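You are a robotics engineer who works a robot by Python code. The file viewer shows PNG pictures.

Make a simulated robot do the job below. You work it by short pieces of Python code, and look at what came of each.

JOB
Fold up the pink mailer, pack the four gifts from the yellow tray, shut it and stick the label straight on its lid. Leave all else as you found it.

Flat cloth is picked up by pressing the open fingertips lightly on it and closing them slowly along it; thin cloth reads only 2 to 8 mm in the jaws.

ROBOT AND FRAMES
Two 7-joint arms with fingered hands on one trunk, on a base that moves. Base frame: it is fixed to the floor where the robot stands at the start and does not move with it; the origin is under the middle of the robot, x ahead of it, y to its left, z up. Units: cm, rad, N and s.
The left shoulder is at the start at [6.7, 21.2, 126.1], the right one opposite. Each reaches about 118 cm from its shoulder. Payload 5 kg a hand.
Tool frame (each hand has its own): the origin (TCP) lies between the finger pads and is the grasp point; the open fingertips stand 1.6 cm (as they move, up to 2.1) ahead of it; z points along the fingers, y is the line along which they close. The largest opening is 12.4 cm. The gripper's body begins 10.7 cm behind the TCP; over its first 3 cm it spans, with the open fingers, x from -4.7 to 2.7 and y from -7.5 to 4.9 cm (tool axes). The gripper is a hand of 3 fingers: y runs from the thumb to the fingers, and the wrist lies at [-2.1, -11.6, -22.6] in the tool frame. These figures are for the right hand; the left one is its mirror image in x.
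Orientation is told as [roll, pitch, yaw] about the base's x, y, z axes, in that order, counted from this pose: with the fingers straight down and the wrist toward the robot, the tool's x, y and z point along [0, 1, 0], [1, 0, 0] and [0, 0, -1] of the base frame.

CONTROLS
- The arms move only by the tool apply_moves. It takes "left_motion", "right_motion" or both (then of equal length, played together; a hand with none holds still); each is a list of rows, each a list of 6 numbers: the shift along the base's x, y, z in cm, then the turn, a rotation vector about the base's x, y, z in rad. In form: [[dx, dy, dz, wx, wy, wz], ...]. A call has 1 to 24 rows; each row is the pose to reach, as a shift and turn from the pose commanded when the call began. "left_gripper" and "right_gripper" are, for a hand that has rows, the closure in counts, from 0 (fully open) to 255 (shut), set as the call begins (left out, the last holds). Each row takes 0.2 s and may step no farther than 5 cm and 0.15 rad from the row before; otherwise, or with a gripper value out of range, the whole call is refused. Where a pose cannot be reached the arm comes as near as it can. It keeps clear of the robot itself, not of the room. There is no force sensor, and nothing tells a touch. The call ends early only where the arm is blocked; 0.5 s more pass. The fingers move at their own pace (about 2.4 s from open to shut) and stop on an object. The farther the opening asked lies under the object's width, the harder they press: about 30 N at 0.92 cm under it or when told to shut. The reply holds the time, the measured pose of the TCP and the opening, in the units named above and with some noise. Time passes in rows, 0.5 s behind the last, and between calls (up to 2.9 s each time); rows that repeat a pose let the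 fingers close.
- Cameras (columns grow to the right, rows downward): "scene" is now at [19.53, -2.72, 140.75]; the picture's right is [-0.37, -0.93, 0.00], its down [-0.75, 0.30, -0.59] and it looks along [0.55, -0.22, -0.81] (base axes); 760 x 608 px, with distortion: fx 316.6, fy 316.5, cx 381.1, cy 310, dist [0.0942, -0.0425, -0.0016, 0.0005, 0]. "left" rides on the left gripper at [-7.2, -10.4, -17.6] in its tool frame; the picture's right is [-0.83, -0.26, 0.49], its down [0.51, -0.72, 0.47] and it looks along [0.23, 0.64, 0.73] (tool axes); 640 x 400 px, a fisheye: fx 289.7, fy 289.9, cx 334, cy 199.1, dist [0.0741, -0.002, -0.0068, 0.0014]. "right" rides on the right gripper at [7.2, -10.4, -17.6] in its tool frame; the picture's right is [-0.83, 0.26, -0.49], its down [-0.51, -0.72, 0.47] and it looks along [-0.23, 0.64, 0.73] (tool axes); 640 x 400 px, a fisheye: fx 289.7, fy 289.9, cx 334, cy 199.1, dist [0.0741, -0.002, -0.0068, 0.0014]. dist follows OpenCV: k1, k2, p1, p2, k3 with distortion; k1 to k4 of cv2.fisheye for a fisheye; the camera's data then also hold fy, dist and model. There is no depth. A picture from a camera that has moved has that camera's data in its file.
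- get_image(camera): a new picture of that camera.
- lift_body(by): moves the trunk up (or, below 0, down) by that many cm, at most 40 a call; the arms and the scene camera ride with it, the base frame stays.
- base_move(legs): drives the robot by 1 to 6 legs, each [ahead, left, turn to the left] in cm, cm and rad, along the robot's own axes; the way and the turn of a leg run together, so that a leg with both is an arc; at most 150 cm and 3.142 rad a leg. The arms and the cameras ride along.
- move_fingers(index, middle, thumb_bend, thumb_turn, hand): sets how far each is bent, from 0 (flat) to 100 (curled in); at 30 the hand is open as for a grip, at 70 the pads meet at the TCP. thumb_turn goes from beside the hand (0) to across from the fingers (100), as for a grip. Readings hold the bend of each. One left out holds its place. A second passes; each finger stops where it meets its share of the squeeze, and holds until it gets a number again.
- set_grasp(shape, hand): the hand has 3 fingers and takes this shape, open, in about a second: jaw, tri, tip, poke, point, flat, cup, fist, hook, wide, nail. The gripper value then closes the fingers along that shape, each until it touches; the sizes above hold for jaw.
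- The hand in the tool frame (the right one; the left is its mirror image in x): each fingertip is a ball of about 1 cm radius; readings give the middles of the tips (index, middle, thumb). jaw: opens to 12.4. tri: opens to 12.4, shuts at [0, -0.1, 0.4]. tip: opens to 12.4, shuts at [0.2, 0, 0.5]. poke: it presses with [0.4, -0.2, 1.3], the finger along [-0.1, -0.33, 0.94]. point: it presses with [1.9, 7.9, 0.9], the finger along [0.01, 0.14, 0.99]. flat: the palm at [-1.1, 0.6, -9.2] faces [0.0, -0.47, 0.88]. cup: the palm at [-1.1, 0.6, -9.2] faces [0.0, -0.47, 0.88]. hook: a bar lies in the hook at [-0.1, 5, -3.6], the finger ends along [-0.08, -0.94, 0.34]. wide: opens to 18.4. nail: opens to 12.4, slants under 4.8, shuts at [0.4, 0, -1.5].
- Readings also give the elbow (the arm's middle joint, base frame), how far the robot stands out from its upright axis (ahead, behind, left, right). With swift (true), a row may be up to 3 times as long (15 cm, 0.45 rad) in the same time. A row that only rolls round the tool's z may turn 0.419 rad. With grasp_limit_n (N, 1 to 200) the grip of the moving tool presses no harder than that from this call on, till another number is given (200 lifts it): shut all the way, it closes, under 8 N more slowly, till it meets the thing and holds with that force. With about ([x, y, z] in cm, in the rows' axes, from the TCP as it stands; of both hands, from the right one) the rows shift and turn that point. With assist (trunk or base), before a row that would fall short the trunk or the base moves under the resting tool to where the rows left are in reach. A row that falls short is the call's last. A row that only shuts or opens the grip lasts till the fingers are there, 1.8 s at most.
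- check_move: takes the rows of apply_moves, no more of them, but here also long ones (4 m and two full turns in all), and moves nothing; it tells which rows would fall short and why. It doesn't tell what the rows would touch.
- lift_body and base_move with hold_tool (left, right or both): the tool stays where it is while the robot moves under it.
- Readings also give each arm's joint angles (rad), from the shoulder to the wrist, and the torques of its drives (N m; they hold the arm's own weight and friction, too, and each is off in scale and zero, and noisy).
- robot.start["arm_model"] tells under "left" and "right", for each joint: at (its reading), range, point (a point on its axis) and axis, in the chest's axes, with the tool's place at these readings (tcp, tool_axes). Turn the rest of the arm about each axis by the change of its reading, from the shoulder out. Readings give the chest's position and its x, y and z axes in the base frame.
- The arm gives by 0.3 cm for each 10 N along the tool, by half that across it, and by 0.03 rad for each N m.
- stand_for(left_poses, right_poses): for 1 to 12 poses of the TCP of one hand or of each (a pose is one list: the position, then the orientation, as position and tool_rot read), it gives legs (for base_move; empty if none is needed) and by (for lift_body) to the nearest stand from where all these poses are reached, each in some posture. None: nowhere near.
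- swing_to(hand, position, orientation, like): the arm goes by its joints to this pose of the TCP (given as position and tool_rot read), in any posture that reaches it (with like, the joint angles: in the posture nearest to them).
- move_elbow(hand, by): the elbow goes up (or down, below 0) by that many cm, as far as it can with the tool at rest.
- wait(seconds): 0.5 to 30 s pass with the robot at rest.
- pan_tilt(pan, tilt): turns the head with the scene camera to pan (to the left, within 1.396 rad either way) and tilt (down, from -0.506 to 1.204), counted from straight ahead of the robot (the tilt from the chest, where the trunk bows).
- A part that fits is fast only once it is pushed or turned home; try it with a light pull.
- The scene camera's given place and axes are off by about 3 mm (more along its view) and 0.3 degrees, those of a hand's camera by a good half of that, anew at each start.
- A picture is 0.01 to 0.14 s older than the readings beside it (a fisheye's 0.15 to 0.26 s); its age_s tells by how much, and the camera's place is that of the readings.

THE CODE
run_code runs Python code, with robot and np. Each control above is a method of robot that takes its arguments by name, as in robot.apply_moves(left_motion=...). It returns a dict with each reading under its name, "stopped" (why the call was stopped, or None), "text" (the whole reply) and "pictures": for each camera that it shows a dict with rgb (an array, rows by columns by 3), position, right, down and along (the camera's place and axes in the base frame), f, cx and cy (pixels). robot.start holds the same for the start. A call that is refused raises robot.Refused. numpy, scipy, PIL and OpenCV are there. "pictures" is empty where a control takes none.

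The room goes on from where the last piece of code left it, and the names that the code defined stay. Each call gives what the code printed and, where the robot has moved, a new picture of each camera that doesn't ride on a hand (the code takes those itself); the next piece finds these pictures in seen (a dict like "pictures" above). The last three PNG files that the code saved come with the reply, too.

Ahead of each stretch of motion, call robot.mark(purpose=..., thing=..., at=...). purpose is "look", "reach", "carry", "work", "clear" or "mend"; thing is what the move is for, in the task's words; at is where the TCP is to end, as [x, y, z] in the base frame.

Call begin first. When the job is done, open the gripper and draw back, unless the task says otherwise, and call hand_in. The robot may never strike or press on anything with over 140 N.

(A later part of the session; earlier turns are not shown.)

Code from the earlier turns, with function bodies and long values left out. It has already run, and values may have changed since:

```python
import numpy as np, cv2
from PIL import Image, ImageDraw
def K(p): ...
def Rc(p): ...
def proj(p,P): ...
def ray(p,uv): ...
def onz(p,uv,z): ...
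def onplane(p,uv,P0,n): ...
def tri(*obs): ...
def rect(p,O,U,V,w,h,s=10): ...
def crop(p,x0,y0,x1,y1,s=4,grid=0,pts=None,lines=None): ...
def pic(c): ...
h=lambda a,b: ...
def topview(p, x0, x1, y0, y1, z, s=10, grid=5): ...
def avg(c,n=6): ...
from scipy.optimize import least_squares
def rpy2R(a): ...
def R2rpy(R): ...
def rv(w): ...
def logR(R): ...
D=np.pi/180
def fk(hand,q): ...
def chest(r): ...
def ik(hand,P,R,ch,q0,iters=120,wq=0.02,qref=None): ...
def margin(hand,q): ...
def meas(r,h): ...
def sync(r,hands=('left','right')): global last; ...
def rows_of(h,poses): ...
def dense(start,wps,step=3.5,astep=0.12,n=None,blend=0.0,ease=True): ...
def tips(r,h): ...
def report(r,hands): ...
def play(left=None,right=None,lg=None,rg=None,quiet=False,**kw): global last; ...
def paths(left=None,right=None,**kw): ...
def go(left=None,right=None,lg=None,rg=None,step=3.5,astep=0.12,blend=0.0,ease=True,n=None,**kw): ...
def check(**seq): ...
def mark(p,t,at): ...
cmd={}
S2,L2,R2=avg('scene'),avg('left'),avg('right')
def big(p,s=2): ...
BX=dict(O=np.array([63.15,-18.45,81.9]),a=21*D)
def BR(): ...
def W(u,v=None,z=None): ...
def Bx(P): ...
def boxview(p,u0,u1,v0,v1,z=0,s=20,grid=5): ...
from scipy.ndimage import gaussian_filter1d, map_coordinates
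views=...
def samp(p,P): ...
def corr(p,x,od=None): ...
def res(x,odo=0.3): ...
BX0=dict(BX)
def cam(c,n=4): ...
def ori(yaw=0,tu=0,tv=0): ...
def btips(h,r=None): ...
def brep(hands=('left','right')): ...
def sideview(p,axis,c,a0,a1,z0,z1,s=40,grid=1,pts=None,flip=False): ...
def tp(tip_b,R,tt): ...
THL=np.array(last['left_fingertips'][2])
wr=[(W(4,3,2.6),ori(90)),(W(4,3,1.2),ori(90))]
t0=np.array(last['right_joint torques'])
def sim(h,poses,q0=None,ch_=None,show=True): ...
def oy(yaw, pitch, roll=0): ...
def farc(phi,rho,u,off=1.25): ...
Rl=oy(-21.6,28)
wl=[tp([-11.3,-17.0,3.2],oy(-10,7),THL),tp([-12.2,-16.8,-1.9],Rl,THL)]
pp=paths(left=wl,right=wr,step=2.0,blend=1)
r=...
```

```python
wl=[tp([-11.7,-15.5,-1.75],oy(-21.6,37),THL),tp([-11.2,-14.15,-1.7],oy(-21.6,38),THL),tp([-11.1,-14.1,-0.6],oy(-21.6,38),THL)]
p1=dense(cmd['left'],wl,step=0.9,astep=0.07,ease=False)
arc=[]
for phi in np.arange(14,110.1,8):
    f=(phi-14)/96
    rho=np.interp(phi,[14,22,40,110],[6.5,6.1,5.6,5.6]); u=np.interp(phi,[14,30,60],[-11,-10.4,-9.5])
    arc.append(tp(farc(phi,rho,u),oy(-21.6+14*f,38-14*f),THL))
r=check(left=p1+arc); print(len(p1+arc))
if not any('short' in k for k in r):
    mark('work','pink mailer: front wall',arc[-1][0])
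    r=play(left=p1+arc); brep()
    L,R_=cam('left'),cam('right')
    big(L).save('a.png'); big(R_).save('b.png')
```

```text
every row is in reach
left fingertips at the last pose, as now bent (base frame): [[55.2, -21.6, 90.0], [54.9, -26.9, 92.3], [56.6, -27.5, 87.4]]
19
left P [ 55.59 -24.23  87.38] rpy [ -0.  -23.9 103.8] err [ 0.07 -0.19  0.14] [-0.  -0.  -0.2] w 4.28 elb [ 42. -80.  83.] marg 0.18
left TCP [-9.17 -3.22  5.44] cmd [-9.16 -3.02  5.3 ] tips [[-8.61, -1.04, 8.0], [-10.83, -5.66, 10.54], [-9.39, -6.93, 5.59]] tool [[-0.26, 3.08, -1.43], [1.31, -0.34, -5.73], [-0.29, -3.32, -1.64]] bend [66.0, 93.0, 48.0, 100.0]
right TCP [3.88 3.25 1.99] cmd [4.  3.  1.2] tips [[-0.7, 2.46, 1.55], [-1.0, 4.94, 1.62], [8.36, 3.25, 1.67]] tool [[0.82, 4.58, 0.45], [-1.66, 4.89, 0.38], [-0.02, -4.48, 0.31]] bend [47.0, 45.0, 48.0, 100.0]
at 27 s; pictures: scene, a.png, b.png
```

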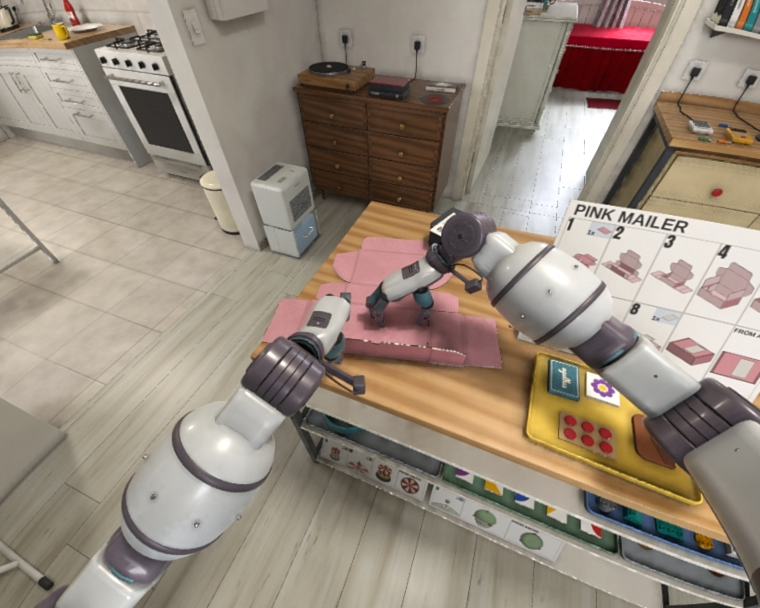

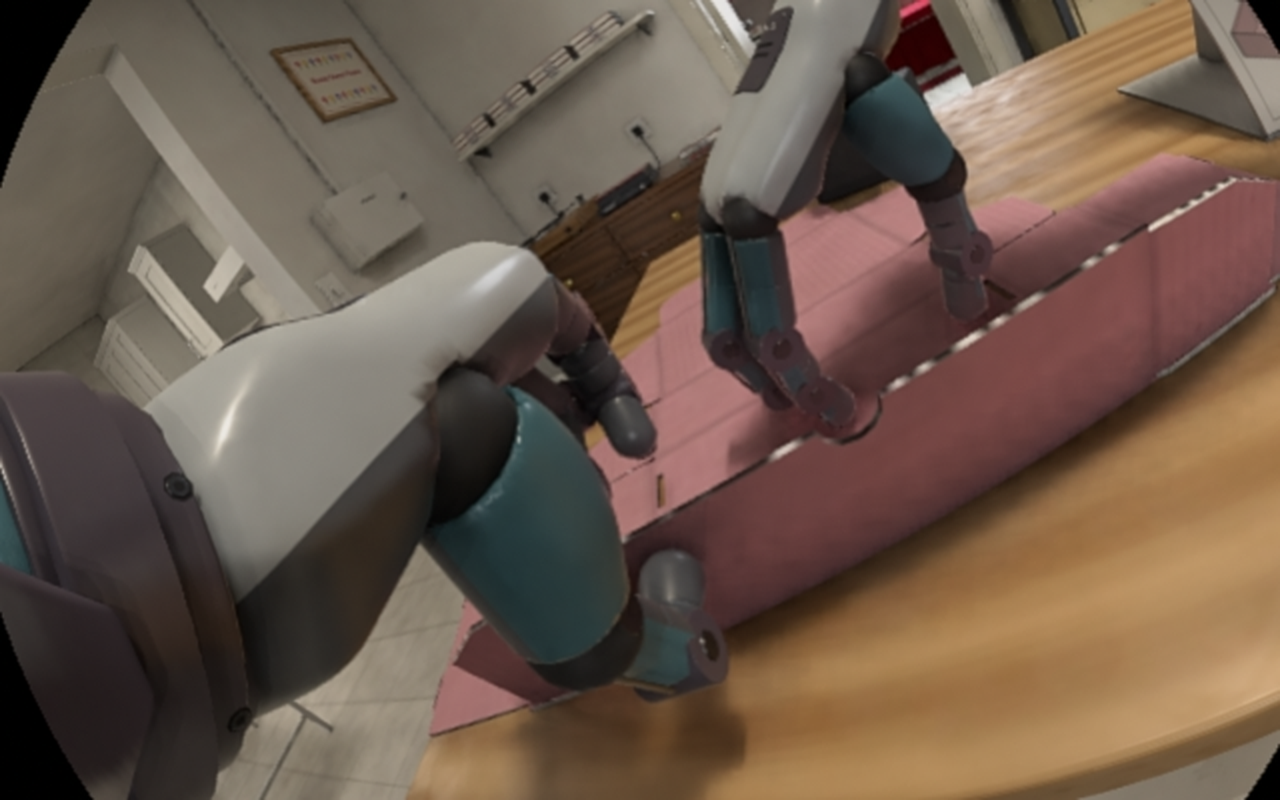

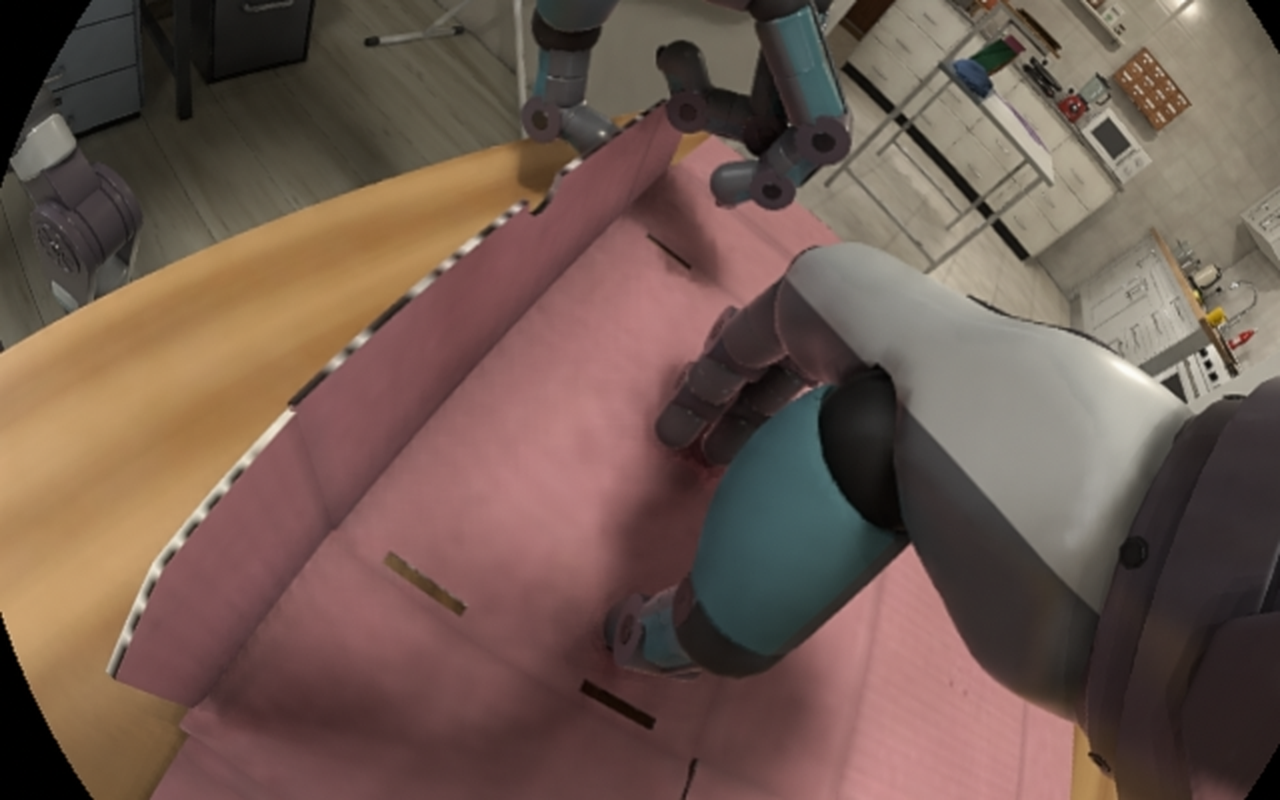

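```python
open('lib4.py','w').write('''
# jointed model of the blank, in its own frame (u,v,z), z=0 on the inner face of the base
G=dict(a=11.6,d=7.43,H=7.27,b=11.31,c=10.48,lid=14.54,Ho=7.42,br=0.62,Hi=7.1,tk=6.8,t=0.2)
ANG=['F','B','lid','tuck','dL','dR','eFL','eFR','eBL','eBR','oL','b1L','b2L','oR','b1R','b2R']
def Hn(p,ax,deg):
    T=np.eye(4); R=rv(np.array(ax,float)*deg*D); p=np.array([p[0],p[1],-G['t']/2]); T[:3,:3]=R; T[:3,3]=p-R@p; return T
def panels(st):
    a,d,H,b,c,Ll,Ho,br,Hi,tk=[G[k] for k in 'a d H b c lid Ho br Hi tk'.split()]
    I=np.eye(4); P={}
    P['base']=(I,[(-a,-d),(a,-d),(a,d),(-a,d)])
    TF=Hn((0,-d),(-1,0,0),st['F']); TB=Hn((0,d),(1,0,0),st['B'])
    P['F']=(TF,[(-b,-d),(-b,-d-H),(-1.05,-d-H),(-.7,-d-H+.75),(0,-d-H+1.05),(.7,-d-H+.75),(1.05,-d-H),(b,-d-H),(b,-d)])
    P['B']=(TB,[(-b,d),(b,d),(b,d+H),(-b,d+H)])
    e=d+H; f=e+Ll
    TL=TB@Hn((0,e),(1,0,0),st['lid']); P['lid']=(TL,[(-c,e),(c,e),(c,f),(-c,f)])
    P['tuck']=(TL@Hn((0,f),(1,0,0),st['tuck']),[(-10.1,f),(10.1,f),(10.0,f+tk-1.8),(9.5,f+tk-.55),(8.2,f+tk),(-8.2,f+tk),(-9.5,f+tk-.55),(-10.0,f+tk-1.8)])
    ear=[(0,.3),(6.6,.3),(7,.65),(7,5.5),(4.6,6.8),(0,7.2)]
    dust=[(0,.2),(1,.4),(3.4,2.2),(5,4.1),(6.45,6.6),(6.45,11.7),(0,14.1)]
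    for s,n in ((-1,'L'),(1,'R')):
        ax=(0,-s,0)
        P['eF'+n]=(TF@Hn((s*b,0),ax,st['eF'+n]),[(s*(b+x),-d-y) for x,y in ear])
        P['eB'+n]=(TB@Hn((s*b,0),ax,st['eB'+n]),[(s*(b+x),d+y) for x,y in ear])
        P['d'+n]=(TL@Hn((s*c,0),ax,st['d'+n]),[(s*(c+x),e+y) for x,y in dust])
        T1=Hn((s*a,0),ax,st['o'+n]); T2=T1@Hn((s*(a+Ho),0),ax,st['b1'+n]); T3=T2@Hn((s*(a+Ho+br),0),ax,st['b2'+n])
        x1=a+Ho; x2=x1+br; x3=x2+Hi
        P['o'+n]=(T1,[(s*a,-7.48),(s*x1,-7.48),(s*x1,7.48),(s*a,7.48)])
        P['br'+n]=(T2,[(s*x1,-7.15),(s*x2,-7.15),(s*x2,7.15),(s*x1,7.15)])
        P['i'+n]=(T3,[(s*x2,-7.15),(s*x3,-6.85),(s*x3,6.85),(s*x2,7.15)])
    Tw=np.eye(4); Tw[:3,:3]=rv([0,0,st['a']*D])@rv([st.get('rx',0)*D,st.get('ry',0)*D,0]); Tw[:3,3]=[st['x'],st['y'],st['z']]
    out={}
    for k,(T,poly) in P.items():
        T=Tw@T; out[k]=(T,np.array([[x,y,0,1] for x,y in poly])@T[:3].T,np.array(poly))
    return out
def ppt(st,name,u,v,z=0):
    return panels(st)[name][0][:3]@np.array([u,v,z,1.])
def slots(st):
    T=panels(st)['base'][0]; o=[]
    for su in (-1,1):
        for sv in (-1,1):
            o.append(np.array([[su*x,sv*y,0,1] for x,y in [(10.7,2.35),(11.2,2.35),(11.2,5.5),(10.7,5.5),(10.7,2.35)]])@T[:3].T)
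    return o
def hidden(PP,c,X,skip):
    h=np.zeros(len(X),bool)
    for k,(T,_,poly) in PP.items():
        Ti=np.linalg.inv(T); cl=Ti[:3]@np.r_[c,1]; Xl=X@Ti[:3,:3].T+Ti[:3,3]
        den=Xl[:,2]-cl[2]; t=-cl[2]/np.where(np.abs(den)<1e-9,1e-9,den)
        Q=cl+t[:,None]*(Xl-cl); dist=np.linalg.norm(Xl-cl,axis=1)
        m=(t>0)&((1-t)*dist>0.35)&(np.abs(Xl[:,2])>0.12)&(skip!=k)
        cnt=poly.astype(np.float32).reshape(-1,1,2)
        for i in np.where(m&~h)[0]:
            if cv2.pointPolygonTest(cnt,(float(Q[i,0]),float(Q[i,1])),False)>0: h[i]=True
    return h
def overlay(p,st,box=None,s=2,hide=True):
    if box is None: box=(0,0,p['rgb'].shape[1],p['rgb'].shape[0])
    im=crop(p,*box,s,0); d=ImageDraw.Draw(im); PP=panels(st)
    for k,(T,X,_) in PP.items():
        Y=np.vstack([np.linspace(X[i],X[(i+1)%len(X)],max(2,int(np.linalg.norm(X[i]-X[(i+1)%len(X)])*2.5))) for i in range(len(X))])
        if hide: Y=Y[~hidden(PP,p['position'],Y,np.array([k]*len(Y)))]
        for q in proj(p,Y):
            a,b=(q[0]+.5-box[0])*s,(q[1]+.5-box[1])*s
            if abs(a)<5000: d.ellipse([a-.8,b-.8,a+.8,b+.8],fill=(0,255,0))
    for X in slots(st):
        if hidden(PP,p['position'],X[:1],np.array(['base']))[0]: continue
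        q=(proj(p,X)+.5-box[:2])*s
        if np.abs(q).max()<5000: d.line([tuple(x) for x in q],fill=(0,255,255))
    return im
def fitpts(st,free,obs,prior=None):
    """obs: (picture, pixel, panel, u, v) ; (picture, pixel, panel, (u,v), (u,v)) for a pixel on a line"""
    def mk(x):
        s=dict(st); s.update(zip(free,x)); return s
    def f(x):
        PP=panels(mk(x)); o=[]
        for p,uv,n,a,b in obs:
            T=PP[n][0][:3]
            if np.isscalar(a): o+=list(proj(p,T@[a,b,-.1,1])-uv)
            else:
                q=proj(p,np.linspace(T@[a[0],a[1],-.1,1],T@[b[0],b[1],-.1,1],30)); i=min(np.linalg.norm(q-uv,axis=1).argmin(),28)
                e=q[i+1]-q[i]; e/=np.linalg.norm(e); w=np.array(uv)-q[i]; o.append(e[0]*w[1]-e[1]*w[0])
        return np.r_[o,(x-x0)*0.01]
    x0=np.array([st.get(k,0) for k in free],float)
    r=least_squares(f,x0,loss='soft_l1'); s=mk(r.x)
    print({k:round(float(s[k]),2) for k in free},'res',r.fun[:-len(free)].round(1)); return s
def fitedge(st,free,pics,rng=(5,3,2),names=None,verbose=True):
    st=dict(st)
    feats=[]
    for p in pics:
        im=p['rgb'].astype(np.float32); R,Gc,B=im[...,0],im[...,1],im[...,2]
        pk=np.clip(np.minimum((R/(Gc+1)-1.17)/0.12,(B/(Gc+1)-0.86)/0.1),0,1)*np.clip((R-50)/25,0,1)*np.clip((1.22-B/(Gc+1))/0.08,0,1)
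        feats.append((cv2.GaussianBlur(pk,(0,0),0.6),cv2.GaussianBlur(np.log(im.sum(-1)+10),(0,0),0.6)))
    for rg in rng:
        PP=panels(st); M=[]
        for p,(pk,lu) in zip(pics,feats):
            nm=[];loc=[];X=[];Tn=[]
            for k,(T,V,poly) in PP.items():
                if names and k not in names: continue
                for i in range(len(V)):
                    j=(i+1)%len(V); Ln=np.linalg.norm(V[i]-V[j])
                    if Ln<1.2: continue
                    for t in (np.arange(int(Ln/0.9))+.5)/int(Ln/0.9):
                        l=np.r_[poly[i]*(1-t)+poly[j]*t,-.1,1]
                        nm.append(k); loc.append(l); X.append(T[:3]@l); Tn.append((V[j]-V[i])/Ln)
            nm=np.array(nm);loc=np.array(loc);X=np.array(X);Tn=np.array(Tn)
            q=proj(p,X); e=proj(p,X+0.1*Tn)-q; le=np.linalg.norm(e,axis=1); e/=le[:,None]+1e-9; n=np.stack([-e[:,1],e[:,0]],1)
            hh,ww=pk.shape
            ok=(q[:,0]>8)&(q[:,0]<ww-8)&(q[:,1]>8)&(q[:,1]<hh-8)&(le>0.1)
            ok[ok]&=~hidden(PP,p['position'],X[ok],nm[ok])
            sc=1 if p['model']=='radial' else 1.8
            off=np.arange(-rg*sc-2,rg*sc+2.01,0.25)
            keep=[]
            for i in np.where(ok)[0]:
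                Q=q[i]+off[:,None]*n[i]
                a=map_coordinates(pk,[Q[:,1],Q[:,0]],order=1); l=map_coordinates(lu,[Q[:,1],Q[:,0]],order=1)
                if a.max()<0.7: continue
                g=np.abs(a[8:]-a[:-8])+2.0*np.abs(l[8:]-l[:-8]); g=gaussian_filter1d(g,1.5)
                dk=6*np.clip((l[16:]+l[:-16])/2-l[8:-8],0,None)*(np.minimum(a[16:],a[:-16])>.7)
                g=g[4:-4]; o=off[8:-8]
                g=np.where(np.minimum(a[16:],a[:-16])>.7,np.maximum(dk,0.8*g*(np.abs(l[16:]-l[:-16])>0.1)),g)
                k=(g*np.exp(-.5*(o/(rg*sc))**2)).argmax()
                if g[k]<0.2 or k in (0,len(o)-1): continue
                keep.append((i,q[i]+o[k]*n[i]))
            if keep:
                I=np.array([k[0] for k in keep]); M.append((p,nm[I],loc[I],np.array([k[1] for k in keep]),n[I],sc))
        x0=np.array([st.get(k,0) for k in free],float)
        def f(x):
            s=dict(st); s.update(zip(free,x)); PP=panels(s); o=[]
            for p,nm,loc,tq,n,sc in M:
                X=np.zeros((len(nm),3))
                for k in set(nm): X[nm==k]=loc[nm==k]@PP[k][0][:3].T
                o.append(((proj(p,X)-tq)*n).sum(1)/sc)
            return np.r_[np.concatenate(o),(x-x0)*0.05]
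        r=least_squares(f,x0,loss='cauchy',f_scale=0.6); st.update(zip(free,[float(v) for v in r.x]))
    sd=np.sqrt(np.diag(np.linalg.pinv(r.jac.T@r.jac)))*0.7
    if verbose: print(' '.join('%s=%.2f(%.2f)'%(k,st[k],e) for k,e in zip(free,sd)),'| n',len(r.fun),'med',np.median(np.abs(r.fun)).round(2))
    return st
def setframe(st):
    BX['O']=np.array([st['x'],st['y'],ZB]); BX['a']=st['a']*D
''')
exec(open('lib4.py').read())
ZB=81.92
st0=dict(x=BX0['O'][0],y=BX0['O'][1],z=ZB,a=BX0['a']/D,**{k:0. for k in ANG})
s_=fitedge(st0,['x','y','z','a'],[v[0] for v in views.values()],rng=(2,2))
S=cam('scene')
st=dict(st0); st['F']=100; st['a']-=7
h2=lambda a,b:np.array([a/2-.25,b/2-.25])
st=fitpts(st,['x','y','a','F'],[(R_,h2(426,584),'base',10.95,-3.93),(R_,h2(618,704),'base',10.95,3.93),(R_,h2(669,252),'base',-10.95,-3.93),(R_,h2(294,405),'F',11.31,-14.7),(L,h2(1148,226),'F',11.31,-14.7)])
st=fitedge(st,['x','y','a','F','rx','ry','z'],[S,L,R_])
overlay(S,st,(230,200,560,420),4).save('a.png'); overlay(L,st).save('b.png'); overlay(R_,st).save('c.png')
```

```text
x=62.92(0.01) y=-17.89(0.01) z=82.03(0.01) a=21.56(0.02) | n 4956 med 0.23
{'x': 61.81, 'y': -16.59, 'a': 13.95, 'F': 79.4} res [ 0.4 -0.1 -0.5 -0.3 -0.8  1.7  0.2  0.3  0.2  0.8]
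x=61.80(0.02) y=-16.70(0.01) a=14.19(0.05) F=80.84(0.17) rx=0.15(0.05) ry=0.23(0.06) z=82.05(0.01) | n 1155 med 0.26
at 27 s; pictures: a.png, b.png, c.png
```

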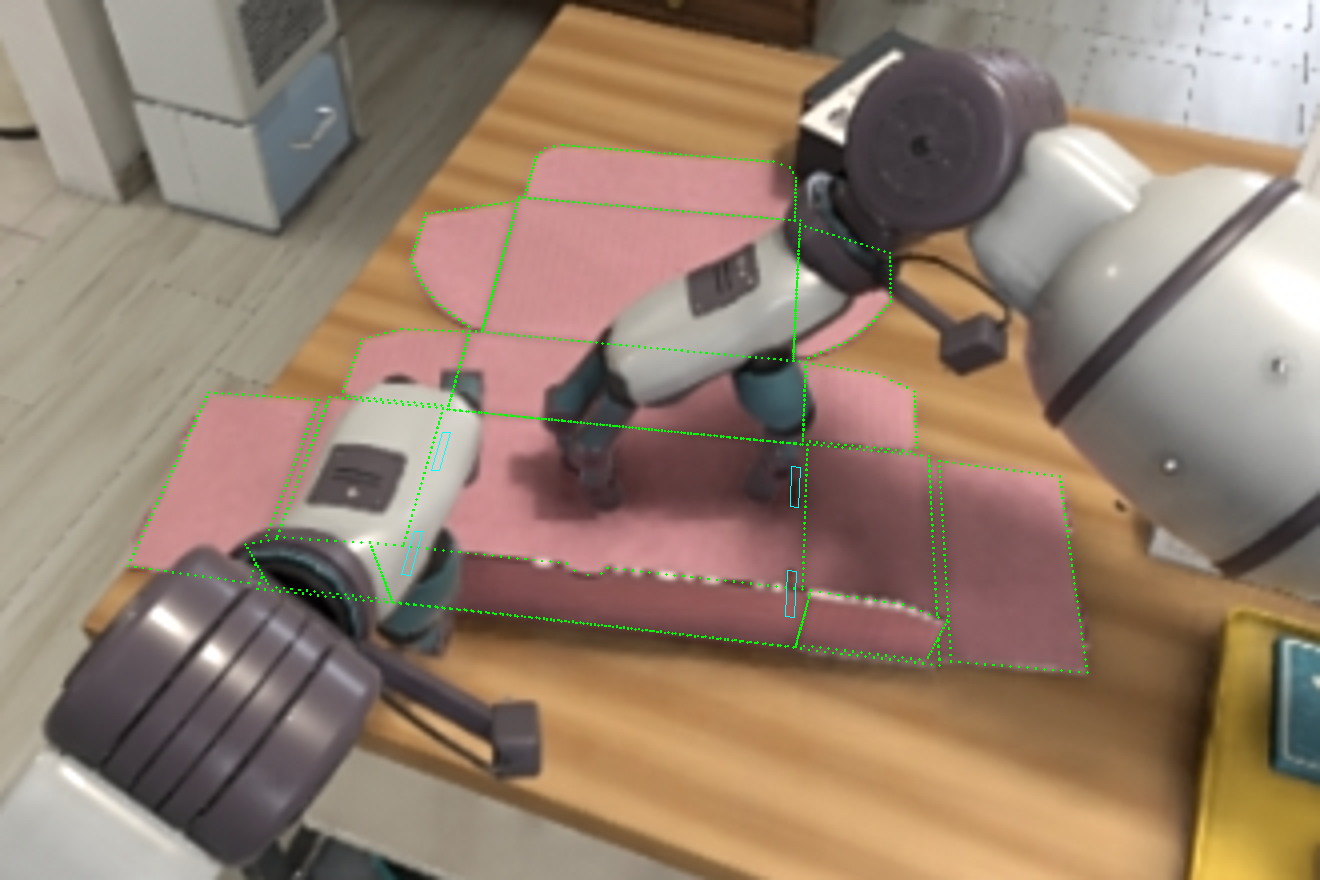

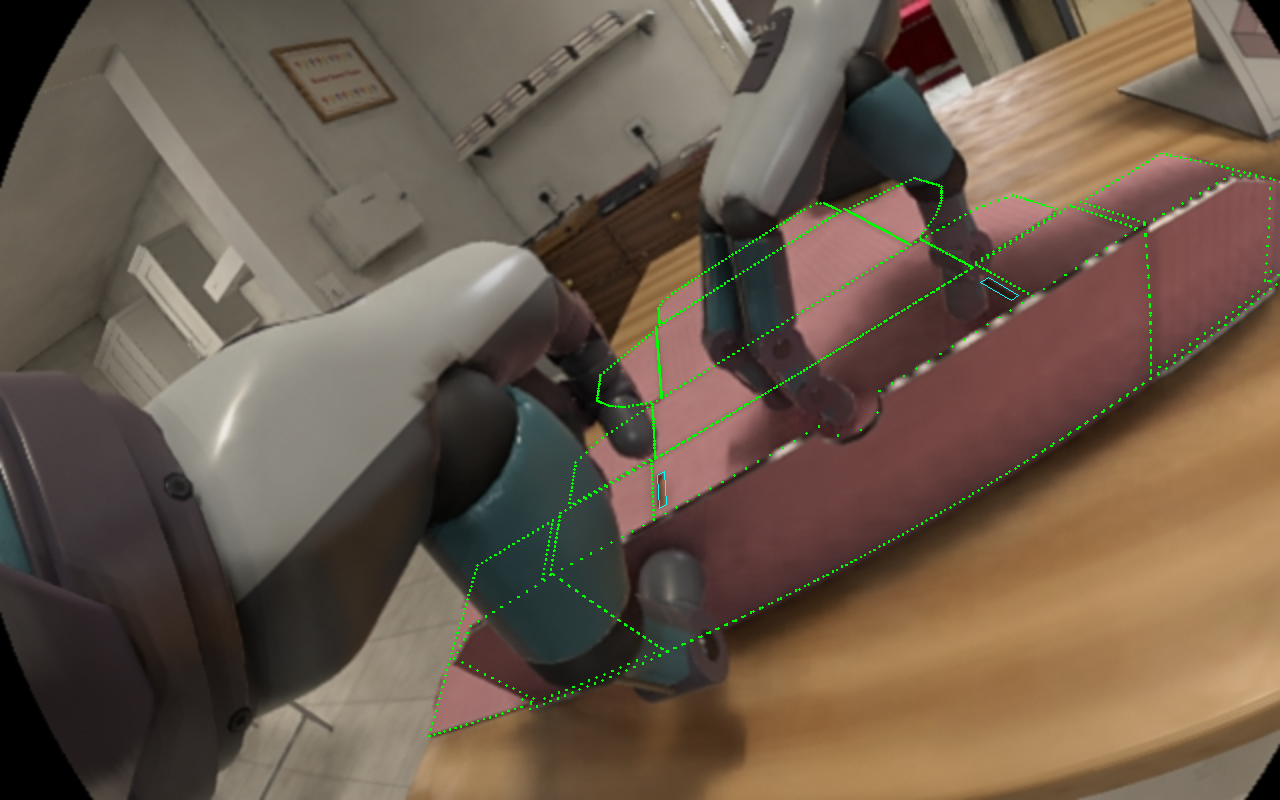

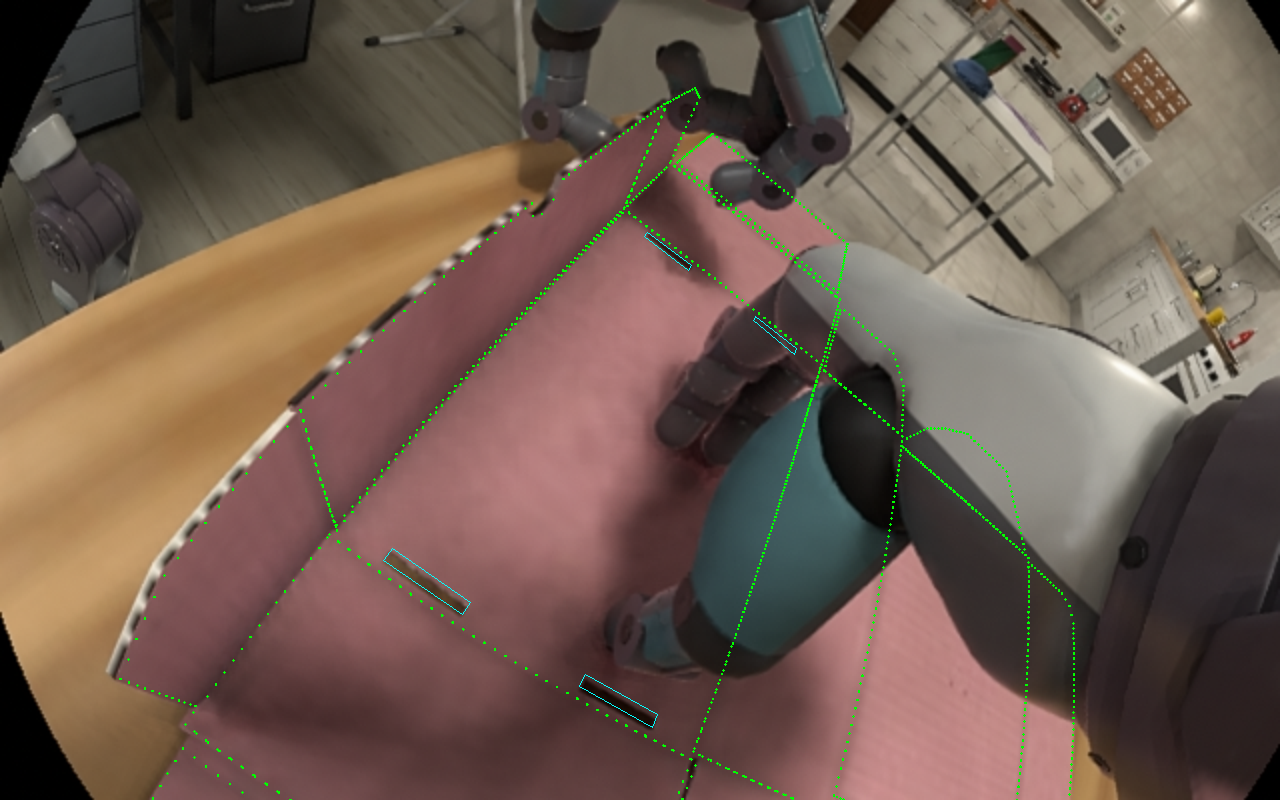

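```python
LOG=[]
_play=play
def play(*a,**k):
    r=_play(*a,**k); LOG.append({x:y for x,y in r.items() if x!='pictures'}); return r
LOG.append({x:y for x,y in last.items() if x!='pictures'})
print('torques pushing',last['left_joint torques'],last['right_joint torques'])
d=np.abs(S['rgb'].astype(int)-S2['rgb'].astype(int))
Image.fromarray(np.hstack([np.array(crop(S2,400,195,470,270,8)),np.array(crop(S,400,195,470,270,8))])).save('a.png')
setframe(st); brep()
wl=[tp([-8,-11.5,5.2],oy(0,30),THL),tp([-5,-13.0,4.5],oy(0,35),THL)]
pp=paths(left=wl,step=1.5,blend=1)
r=check(**pp)
if not any('short' in k for k in r):
    mark('reach','pink mailer: front wall',wl[-1][0])
    r=play(**pp); brep(); print(last['left_joint torques'],last['right_joint torques'])
    S,L,R_=cam('scene'),cam('left'),cam('right')
    big(L).save('b.png'); big(R_).save('c.png')
```

```text
torques pushing [22.67, 8.18, 9.3, 9.73, -0.9, 1.63, -0.07] [37.1, 6.16, 7.67, 4.4, 0.07, -0.06, -0.33]
left TCP [-7.86 -5.78  5.46] cmd [-7.88 -5.58  5.32] tips [[-7.59, -3.55, 8.02], [-9.19, -8.41, 10.56], [-7.6, -9.48, 5.61]] tool [[-0.26, 3.08, -1.43], [1.31, -0.34, -5.73], [-0.29, -3.32, -1.64]] bend [66.0, 93.0, 48.0, 100.0]
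right TCP [4.25 2.32 2.01] cmd [4.4  2.08 1.22] tips [[-0.19, 0.94, 1.57], [-0.81, 3.36, 1.64], [8.7, 2.88, 1.69]] tool [[0.82, 4.58, 0.45], [-1.66, 4.89, 0.38], [-0.02, -4.48, 0.31]] bend [47.0, 45.0, 48.0, 100.0]
every row is in reach
left fingertips at the last pose, as now bent (base frame): [[58.9, -25.2, 90.0], [58.7, -30.8, 91.5], [60.3, -30.5, 86.6]]
left P [ 59.12 -26.91  87.16] rpy [  0.3 -34.8 103.9] err [0.02 0.13 0.12] [-0.3  0.2 -0.1] w 4.2 elb [ 47. -86.  82.] marg 0.13
left TCP [-5.1  -9.25  5.24] cmd [-5.15 -9.37  5.12] tips [[-4.82, -7.53, 8.17], [-6.4, -12.79, 9.76], [-4.86, -12.93, 4.64]] tool [[-0.26, 3.08, -1.43], [1.31, -0.34, -5.73], [-0.25, -3.37, -1.61]] bend [66.0, 93.0, 48.0, 100.0]
right TCP [4.23 2.29 1.99] cmd [4.4  2.08 1.22] tips [[-0.21, 0.87, 1.52], [-0.83, 3.33, 1.62], [9.14, 2.94, 1.67]] tool [[0.86, 4.58, 0.48], [-1.66, 4.89, 0.38], [-0.03, -4.96, 0.31]] bend [46.0, 45.0, 46.0, 100.0]
[15.4, 7.25, 6.57, 10.75, -0.67, 1.52, 0.06] [38.12, 6.5, 7.65, 3.82, -0.23, 0.11, -0.32]
at 29 s; pictures: scene, a.png, b.png, c.png
```

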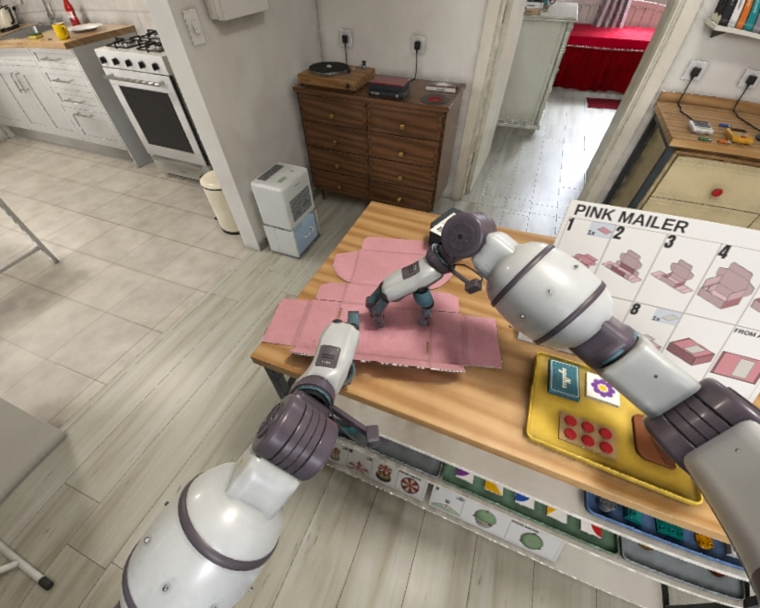

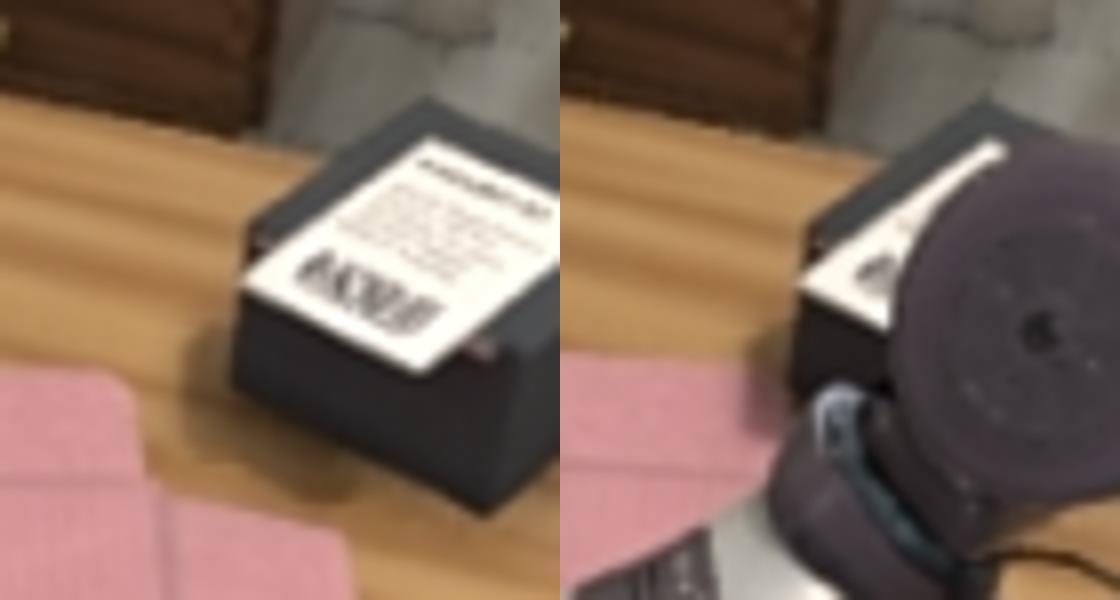

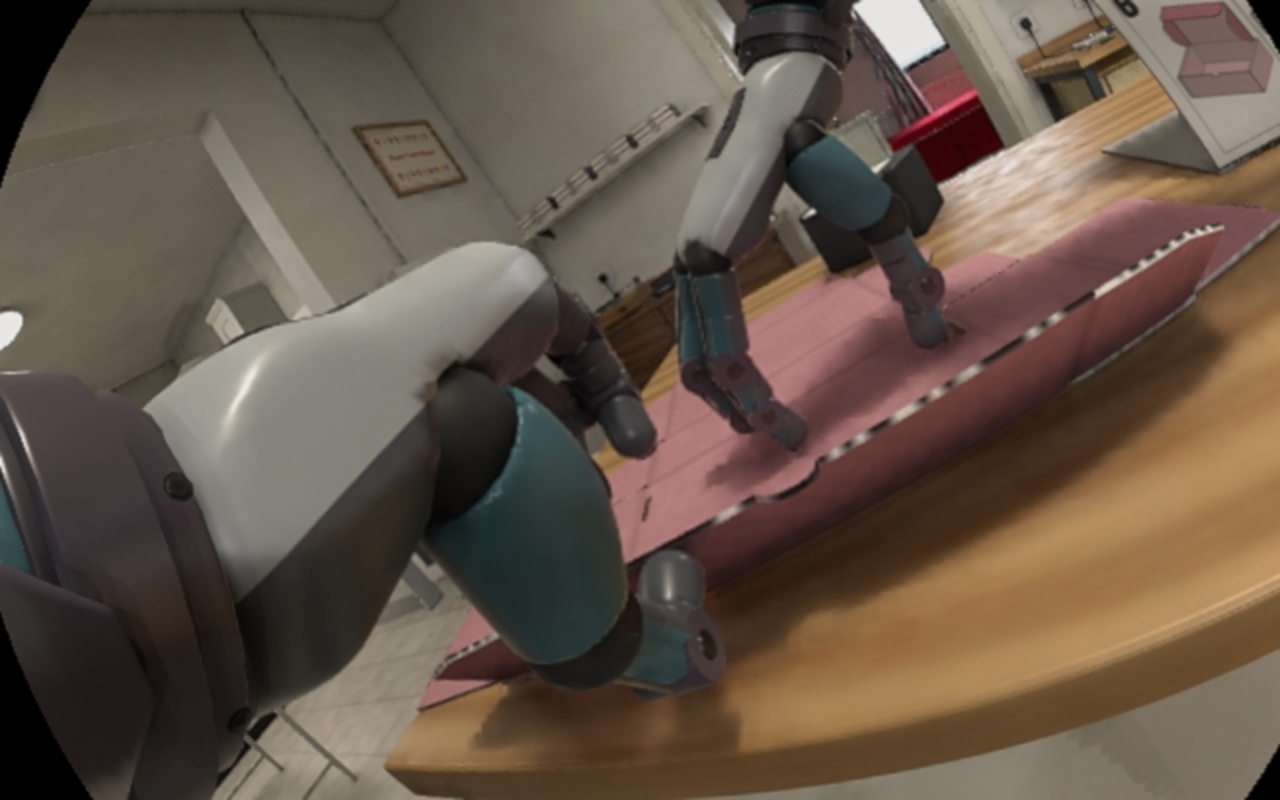

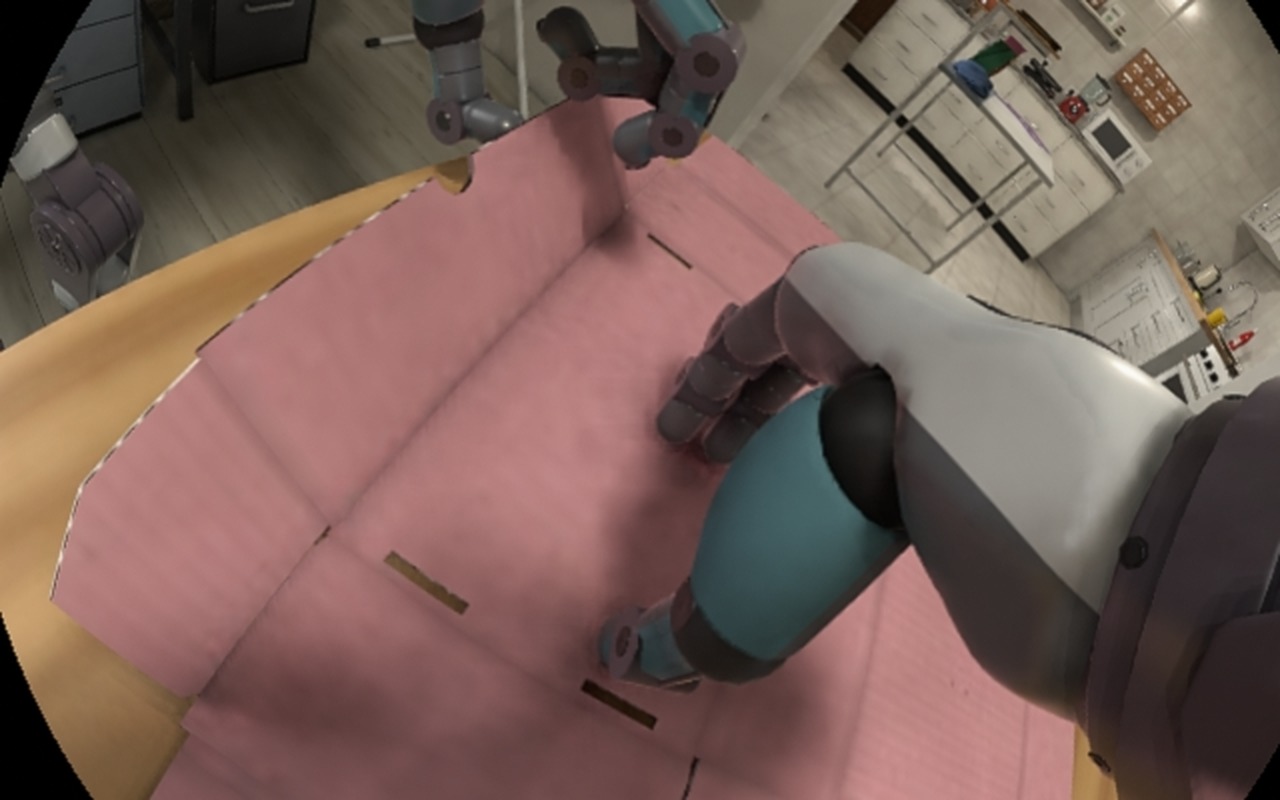

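```python
st=fitpts(st,['F'],[(R_,h2(197,352),'F',11.31,-14.7),(L,h2(1094,295),'F',11.31,-14.7)])
st=fitedge(st,['x','y','a','F'],[S,L,R_],rng=(3,2))
setframe(st)
f=st['F']*D; t=btips('left')[2]
print('thumb centre off the wall',-(t[1]+7.43)*np.sin(f)-(t[2]+.1)*np.cos(f))
sideview(R_,'u',-4.9,-20,0,0,14,60,1,btips('left')).save('a.png')
```

```text
{'F': 47.53} res [ 0.8  0.8  1.7 -0.3]
x=61.78(0.02) y=-16.67(0.01) a=14.16(0.05) F=46.98(0.19) | n 1101 med 0.41
thumb centre off the wall 0.8160719082731318
at 29 s; pictures: a.png
```

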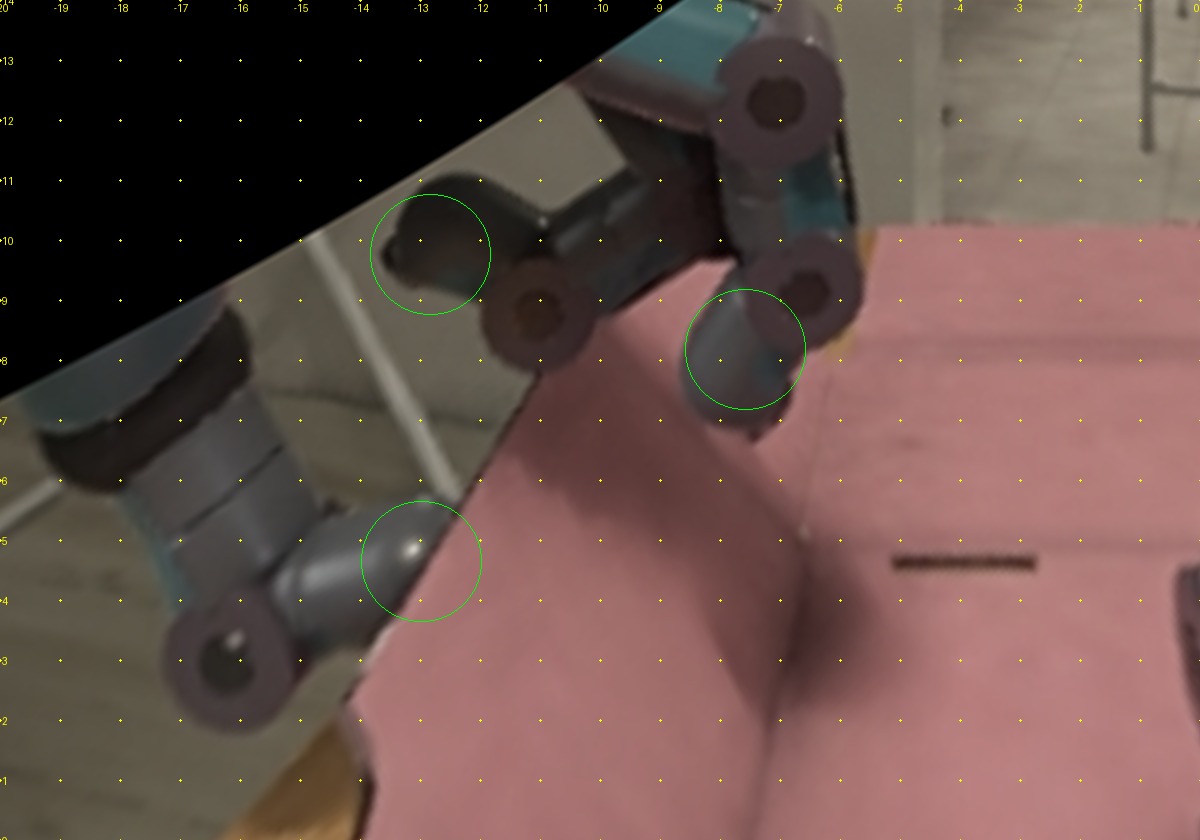

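```python
wl=[tp([-4.5,-16.5,3.8],oy(0,35),THL),tp([0,-21,6],oy(-10,35),THL)]
pp=paths(left=wl,step=2,blend=1.5)
r=check(**pp)
if any('short' in k for k in r):
    wl[1]=tp([-1,-19.5,5],oy(-20,35),THL); pp=paths(left=wl,step=2,blend=1.5); r=check(**pp)
if not any('short' in k for k in r):
    mark('reach','pink mailer: front wall',wl[-1][0])
    r=play(**pp); brep(); print(last['left_joint torques'],last['right_joint torques'])
    S,L,R_=cam('scene'),cam('left'),cam('right')
    best=None
    for F0 in (15,25,35,45):
        s_=dict(st); s_['F']=F0; fitedge(s_,['F'],[S,L,R_],rng=(5,3,2),names=['F','eFL','eFR'])
    big(L).save('b.png'); big(R_).save('c.png')
```

```text
left hand would fall short: row 7 (row 7: joint 4 at its end (1 is at the shoulder); short by 0.6 cm and 0.017 rad; the last pose is in reach with the trunk moved by 5.0 cm; with assist the robot looks for a place from which the rows are in reach)
left fingertips at the last pose, as now bent (base frame): [[66.6, -31.6, 91.5], [65.4, -37.1, 93.0], [67.0, -37.0, 88.0]]
every row is in reach
left fingertips at the last pose, as now bent (base frame): [[66.2, -30.4, 90.5], [64.1, -35.6, 92.0], [65.7, -35.8, 87.0]]
left P [ 65.71 -32.16  87.75] rpy [  0.1 -35.   84.4] err [-0.09  0.03  0.21] [0.  0.1 0.3] w 4.2 elb [ 39. -90.  86.] marg 0.04
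left TCP [  0.03 -15.98   5.83] cmd [  0.1  -16.03   5.62] tips [[0.85, -14.47, 8.77], [-2.4, -18.9, 10.33], [-0.98, -19.54, 5.21]] tool [[-0.26, 3.08, -1.43], [1.31, -0.34, -5.73], [-0.25, -3.37, -1.61]] bend [66.0, 93.0, 48.0, 100.0]
right TCP [4.25 2.26 1.99] cmd [4.41 2.05 1.22] tips [[-0.19, 0.83, 1.52], [-0.81, 3.29, 1.62], [9.16, 2.91, 1.67]] tool [[0.86, 4.58, 0.48], [-1.66, 4.89, 0.38], [-0.03, -4.96, 0.31]] bend [46.0, 45.0, 46.0, 100.0]
[14.1, 15.02, 8.25, 10.54, -0.39, 1.5, -0.15] [38.61, 5.99, 7.59, 4.0, -0.28, 0.06, -0.25]
F=37.50(0.18) | n 226 med 0.29
F=37.44(0.18) | n 224 med 0.26
F=37.40(0.17) | n 223 med 0.27
F=37.56(0.18) | n 227 med 0.29
at 31 s; pictures: scene, b.png, c.png
```

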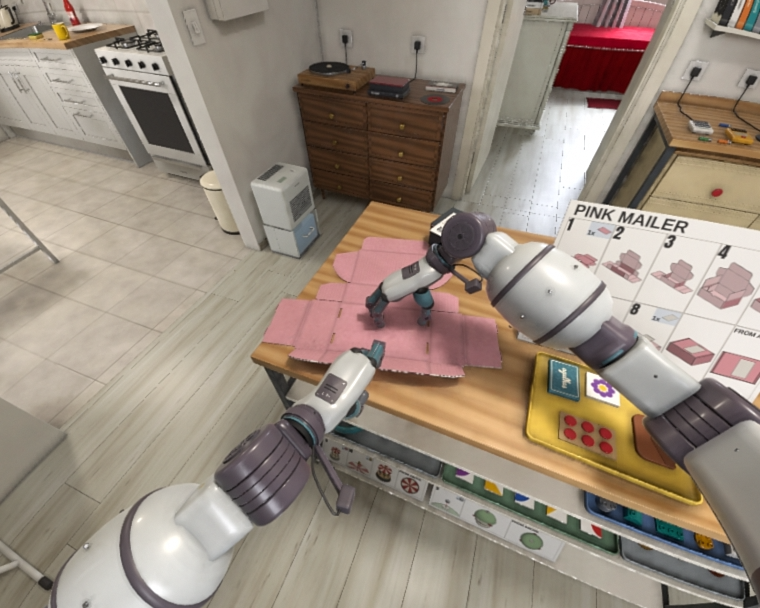

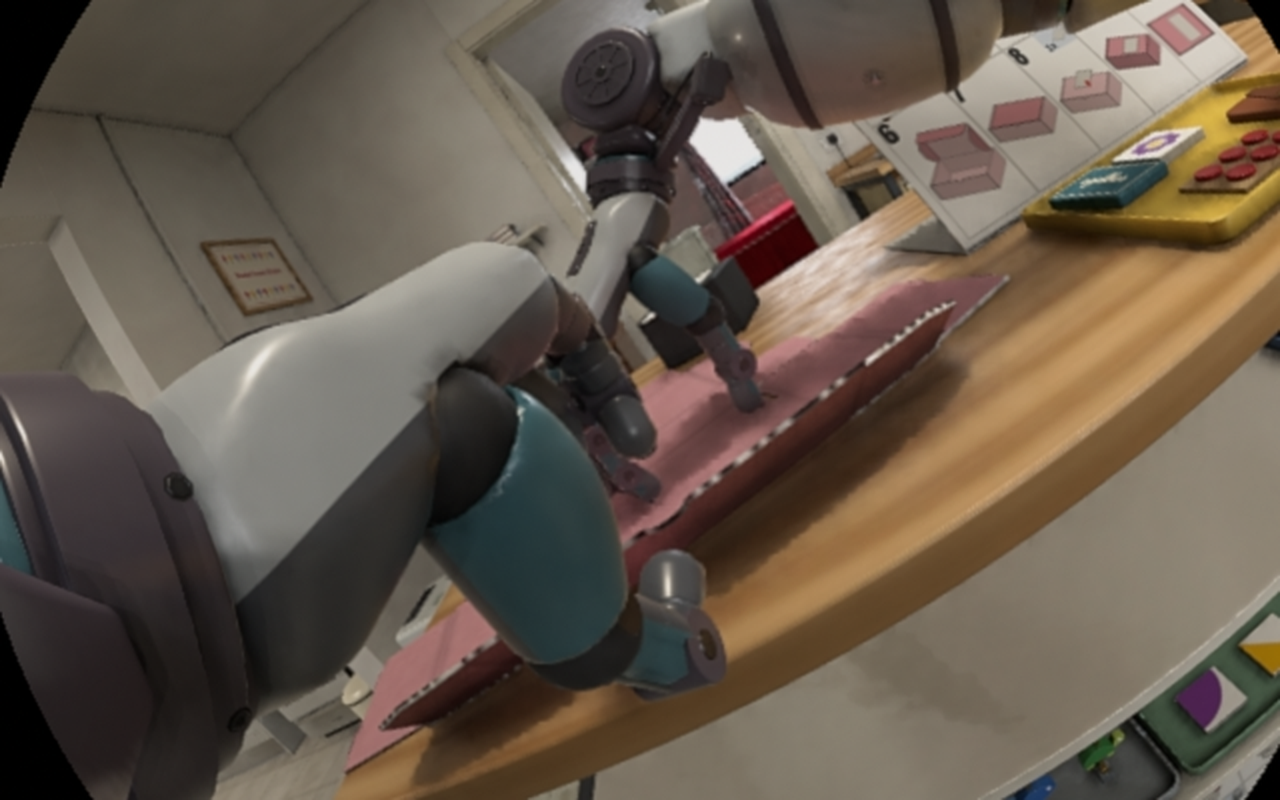

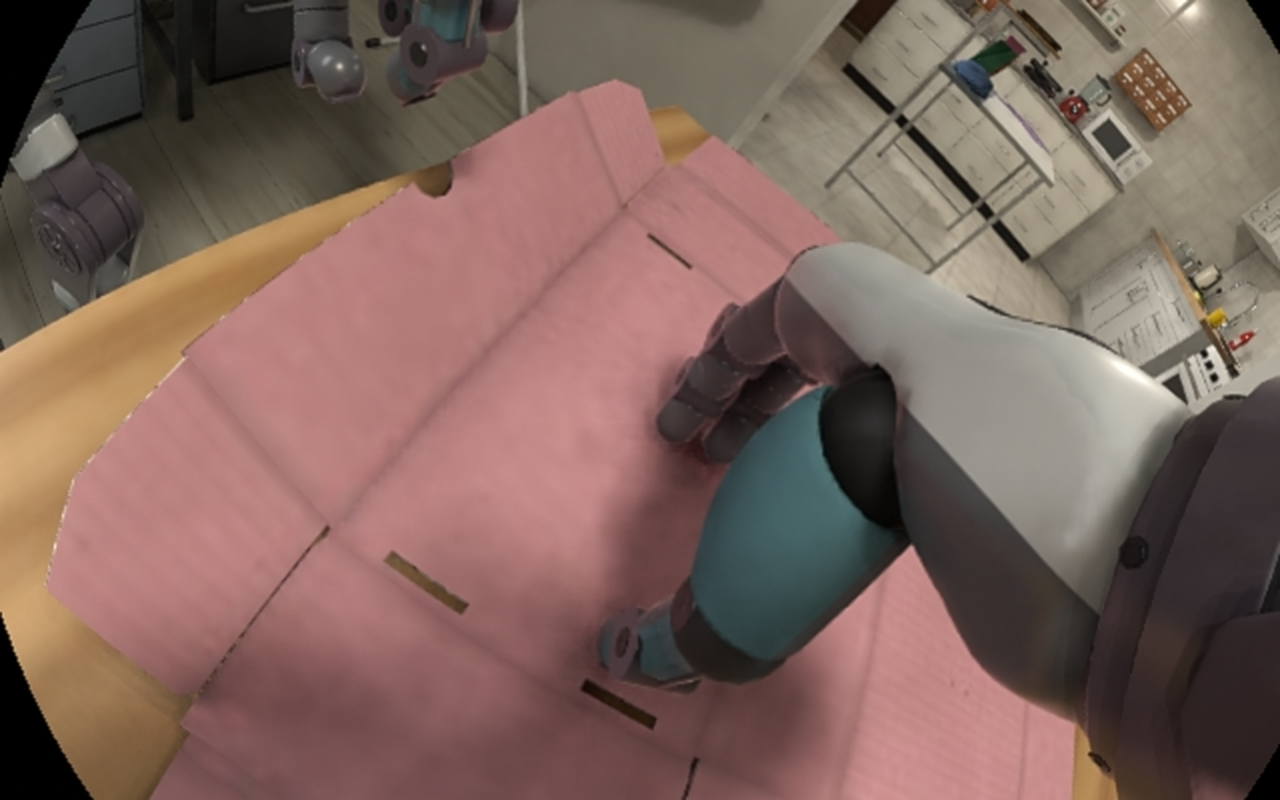

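```python
st['F']=37.5
mark('reach','pink mailer: front wall',W(3,-14,2))
r=robot.set_grasp(shape='poke',hand='left'); last=r; brep(['left'])
S,L,R_=cam('scene'),cam('left'),cam('right')
big(L).save('a.png'); sideview(R_,'u',0,-30,-8,0,14,50,1,btips('left')).save('b.png'); crop(S,280,300,440,460,6).save('c.png')
```

```text
left TCP [ -0.15 -15.9    5.84] cmd [  0.1  -16.03   5.62] tips [[0.47, -15.09, 5.76], [-2.47, -18.49, 9.76], [0.43, -18.93, 9.47]] tool [[-0.31, 0.75, 0.62], [1.3, -0.39, -5.06], [-1.58, -0.09, -4.5]] bend [66.0, 90.0, 100.0, 92.0]
at 33 s; pictures: scene, a.png, b.png, c.png
```

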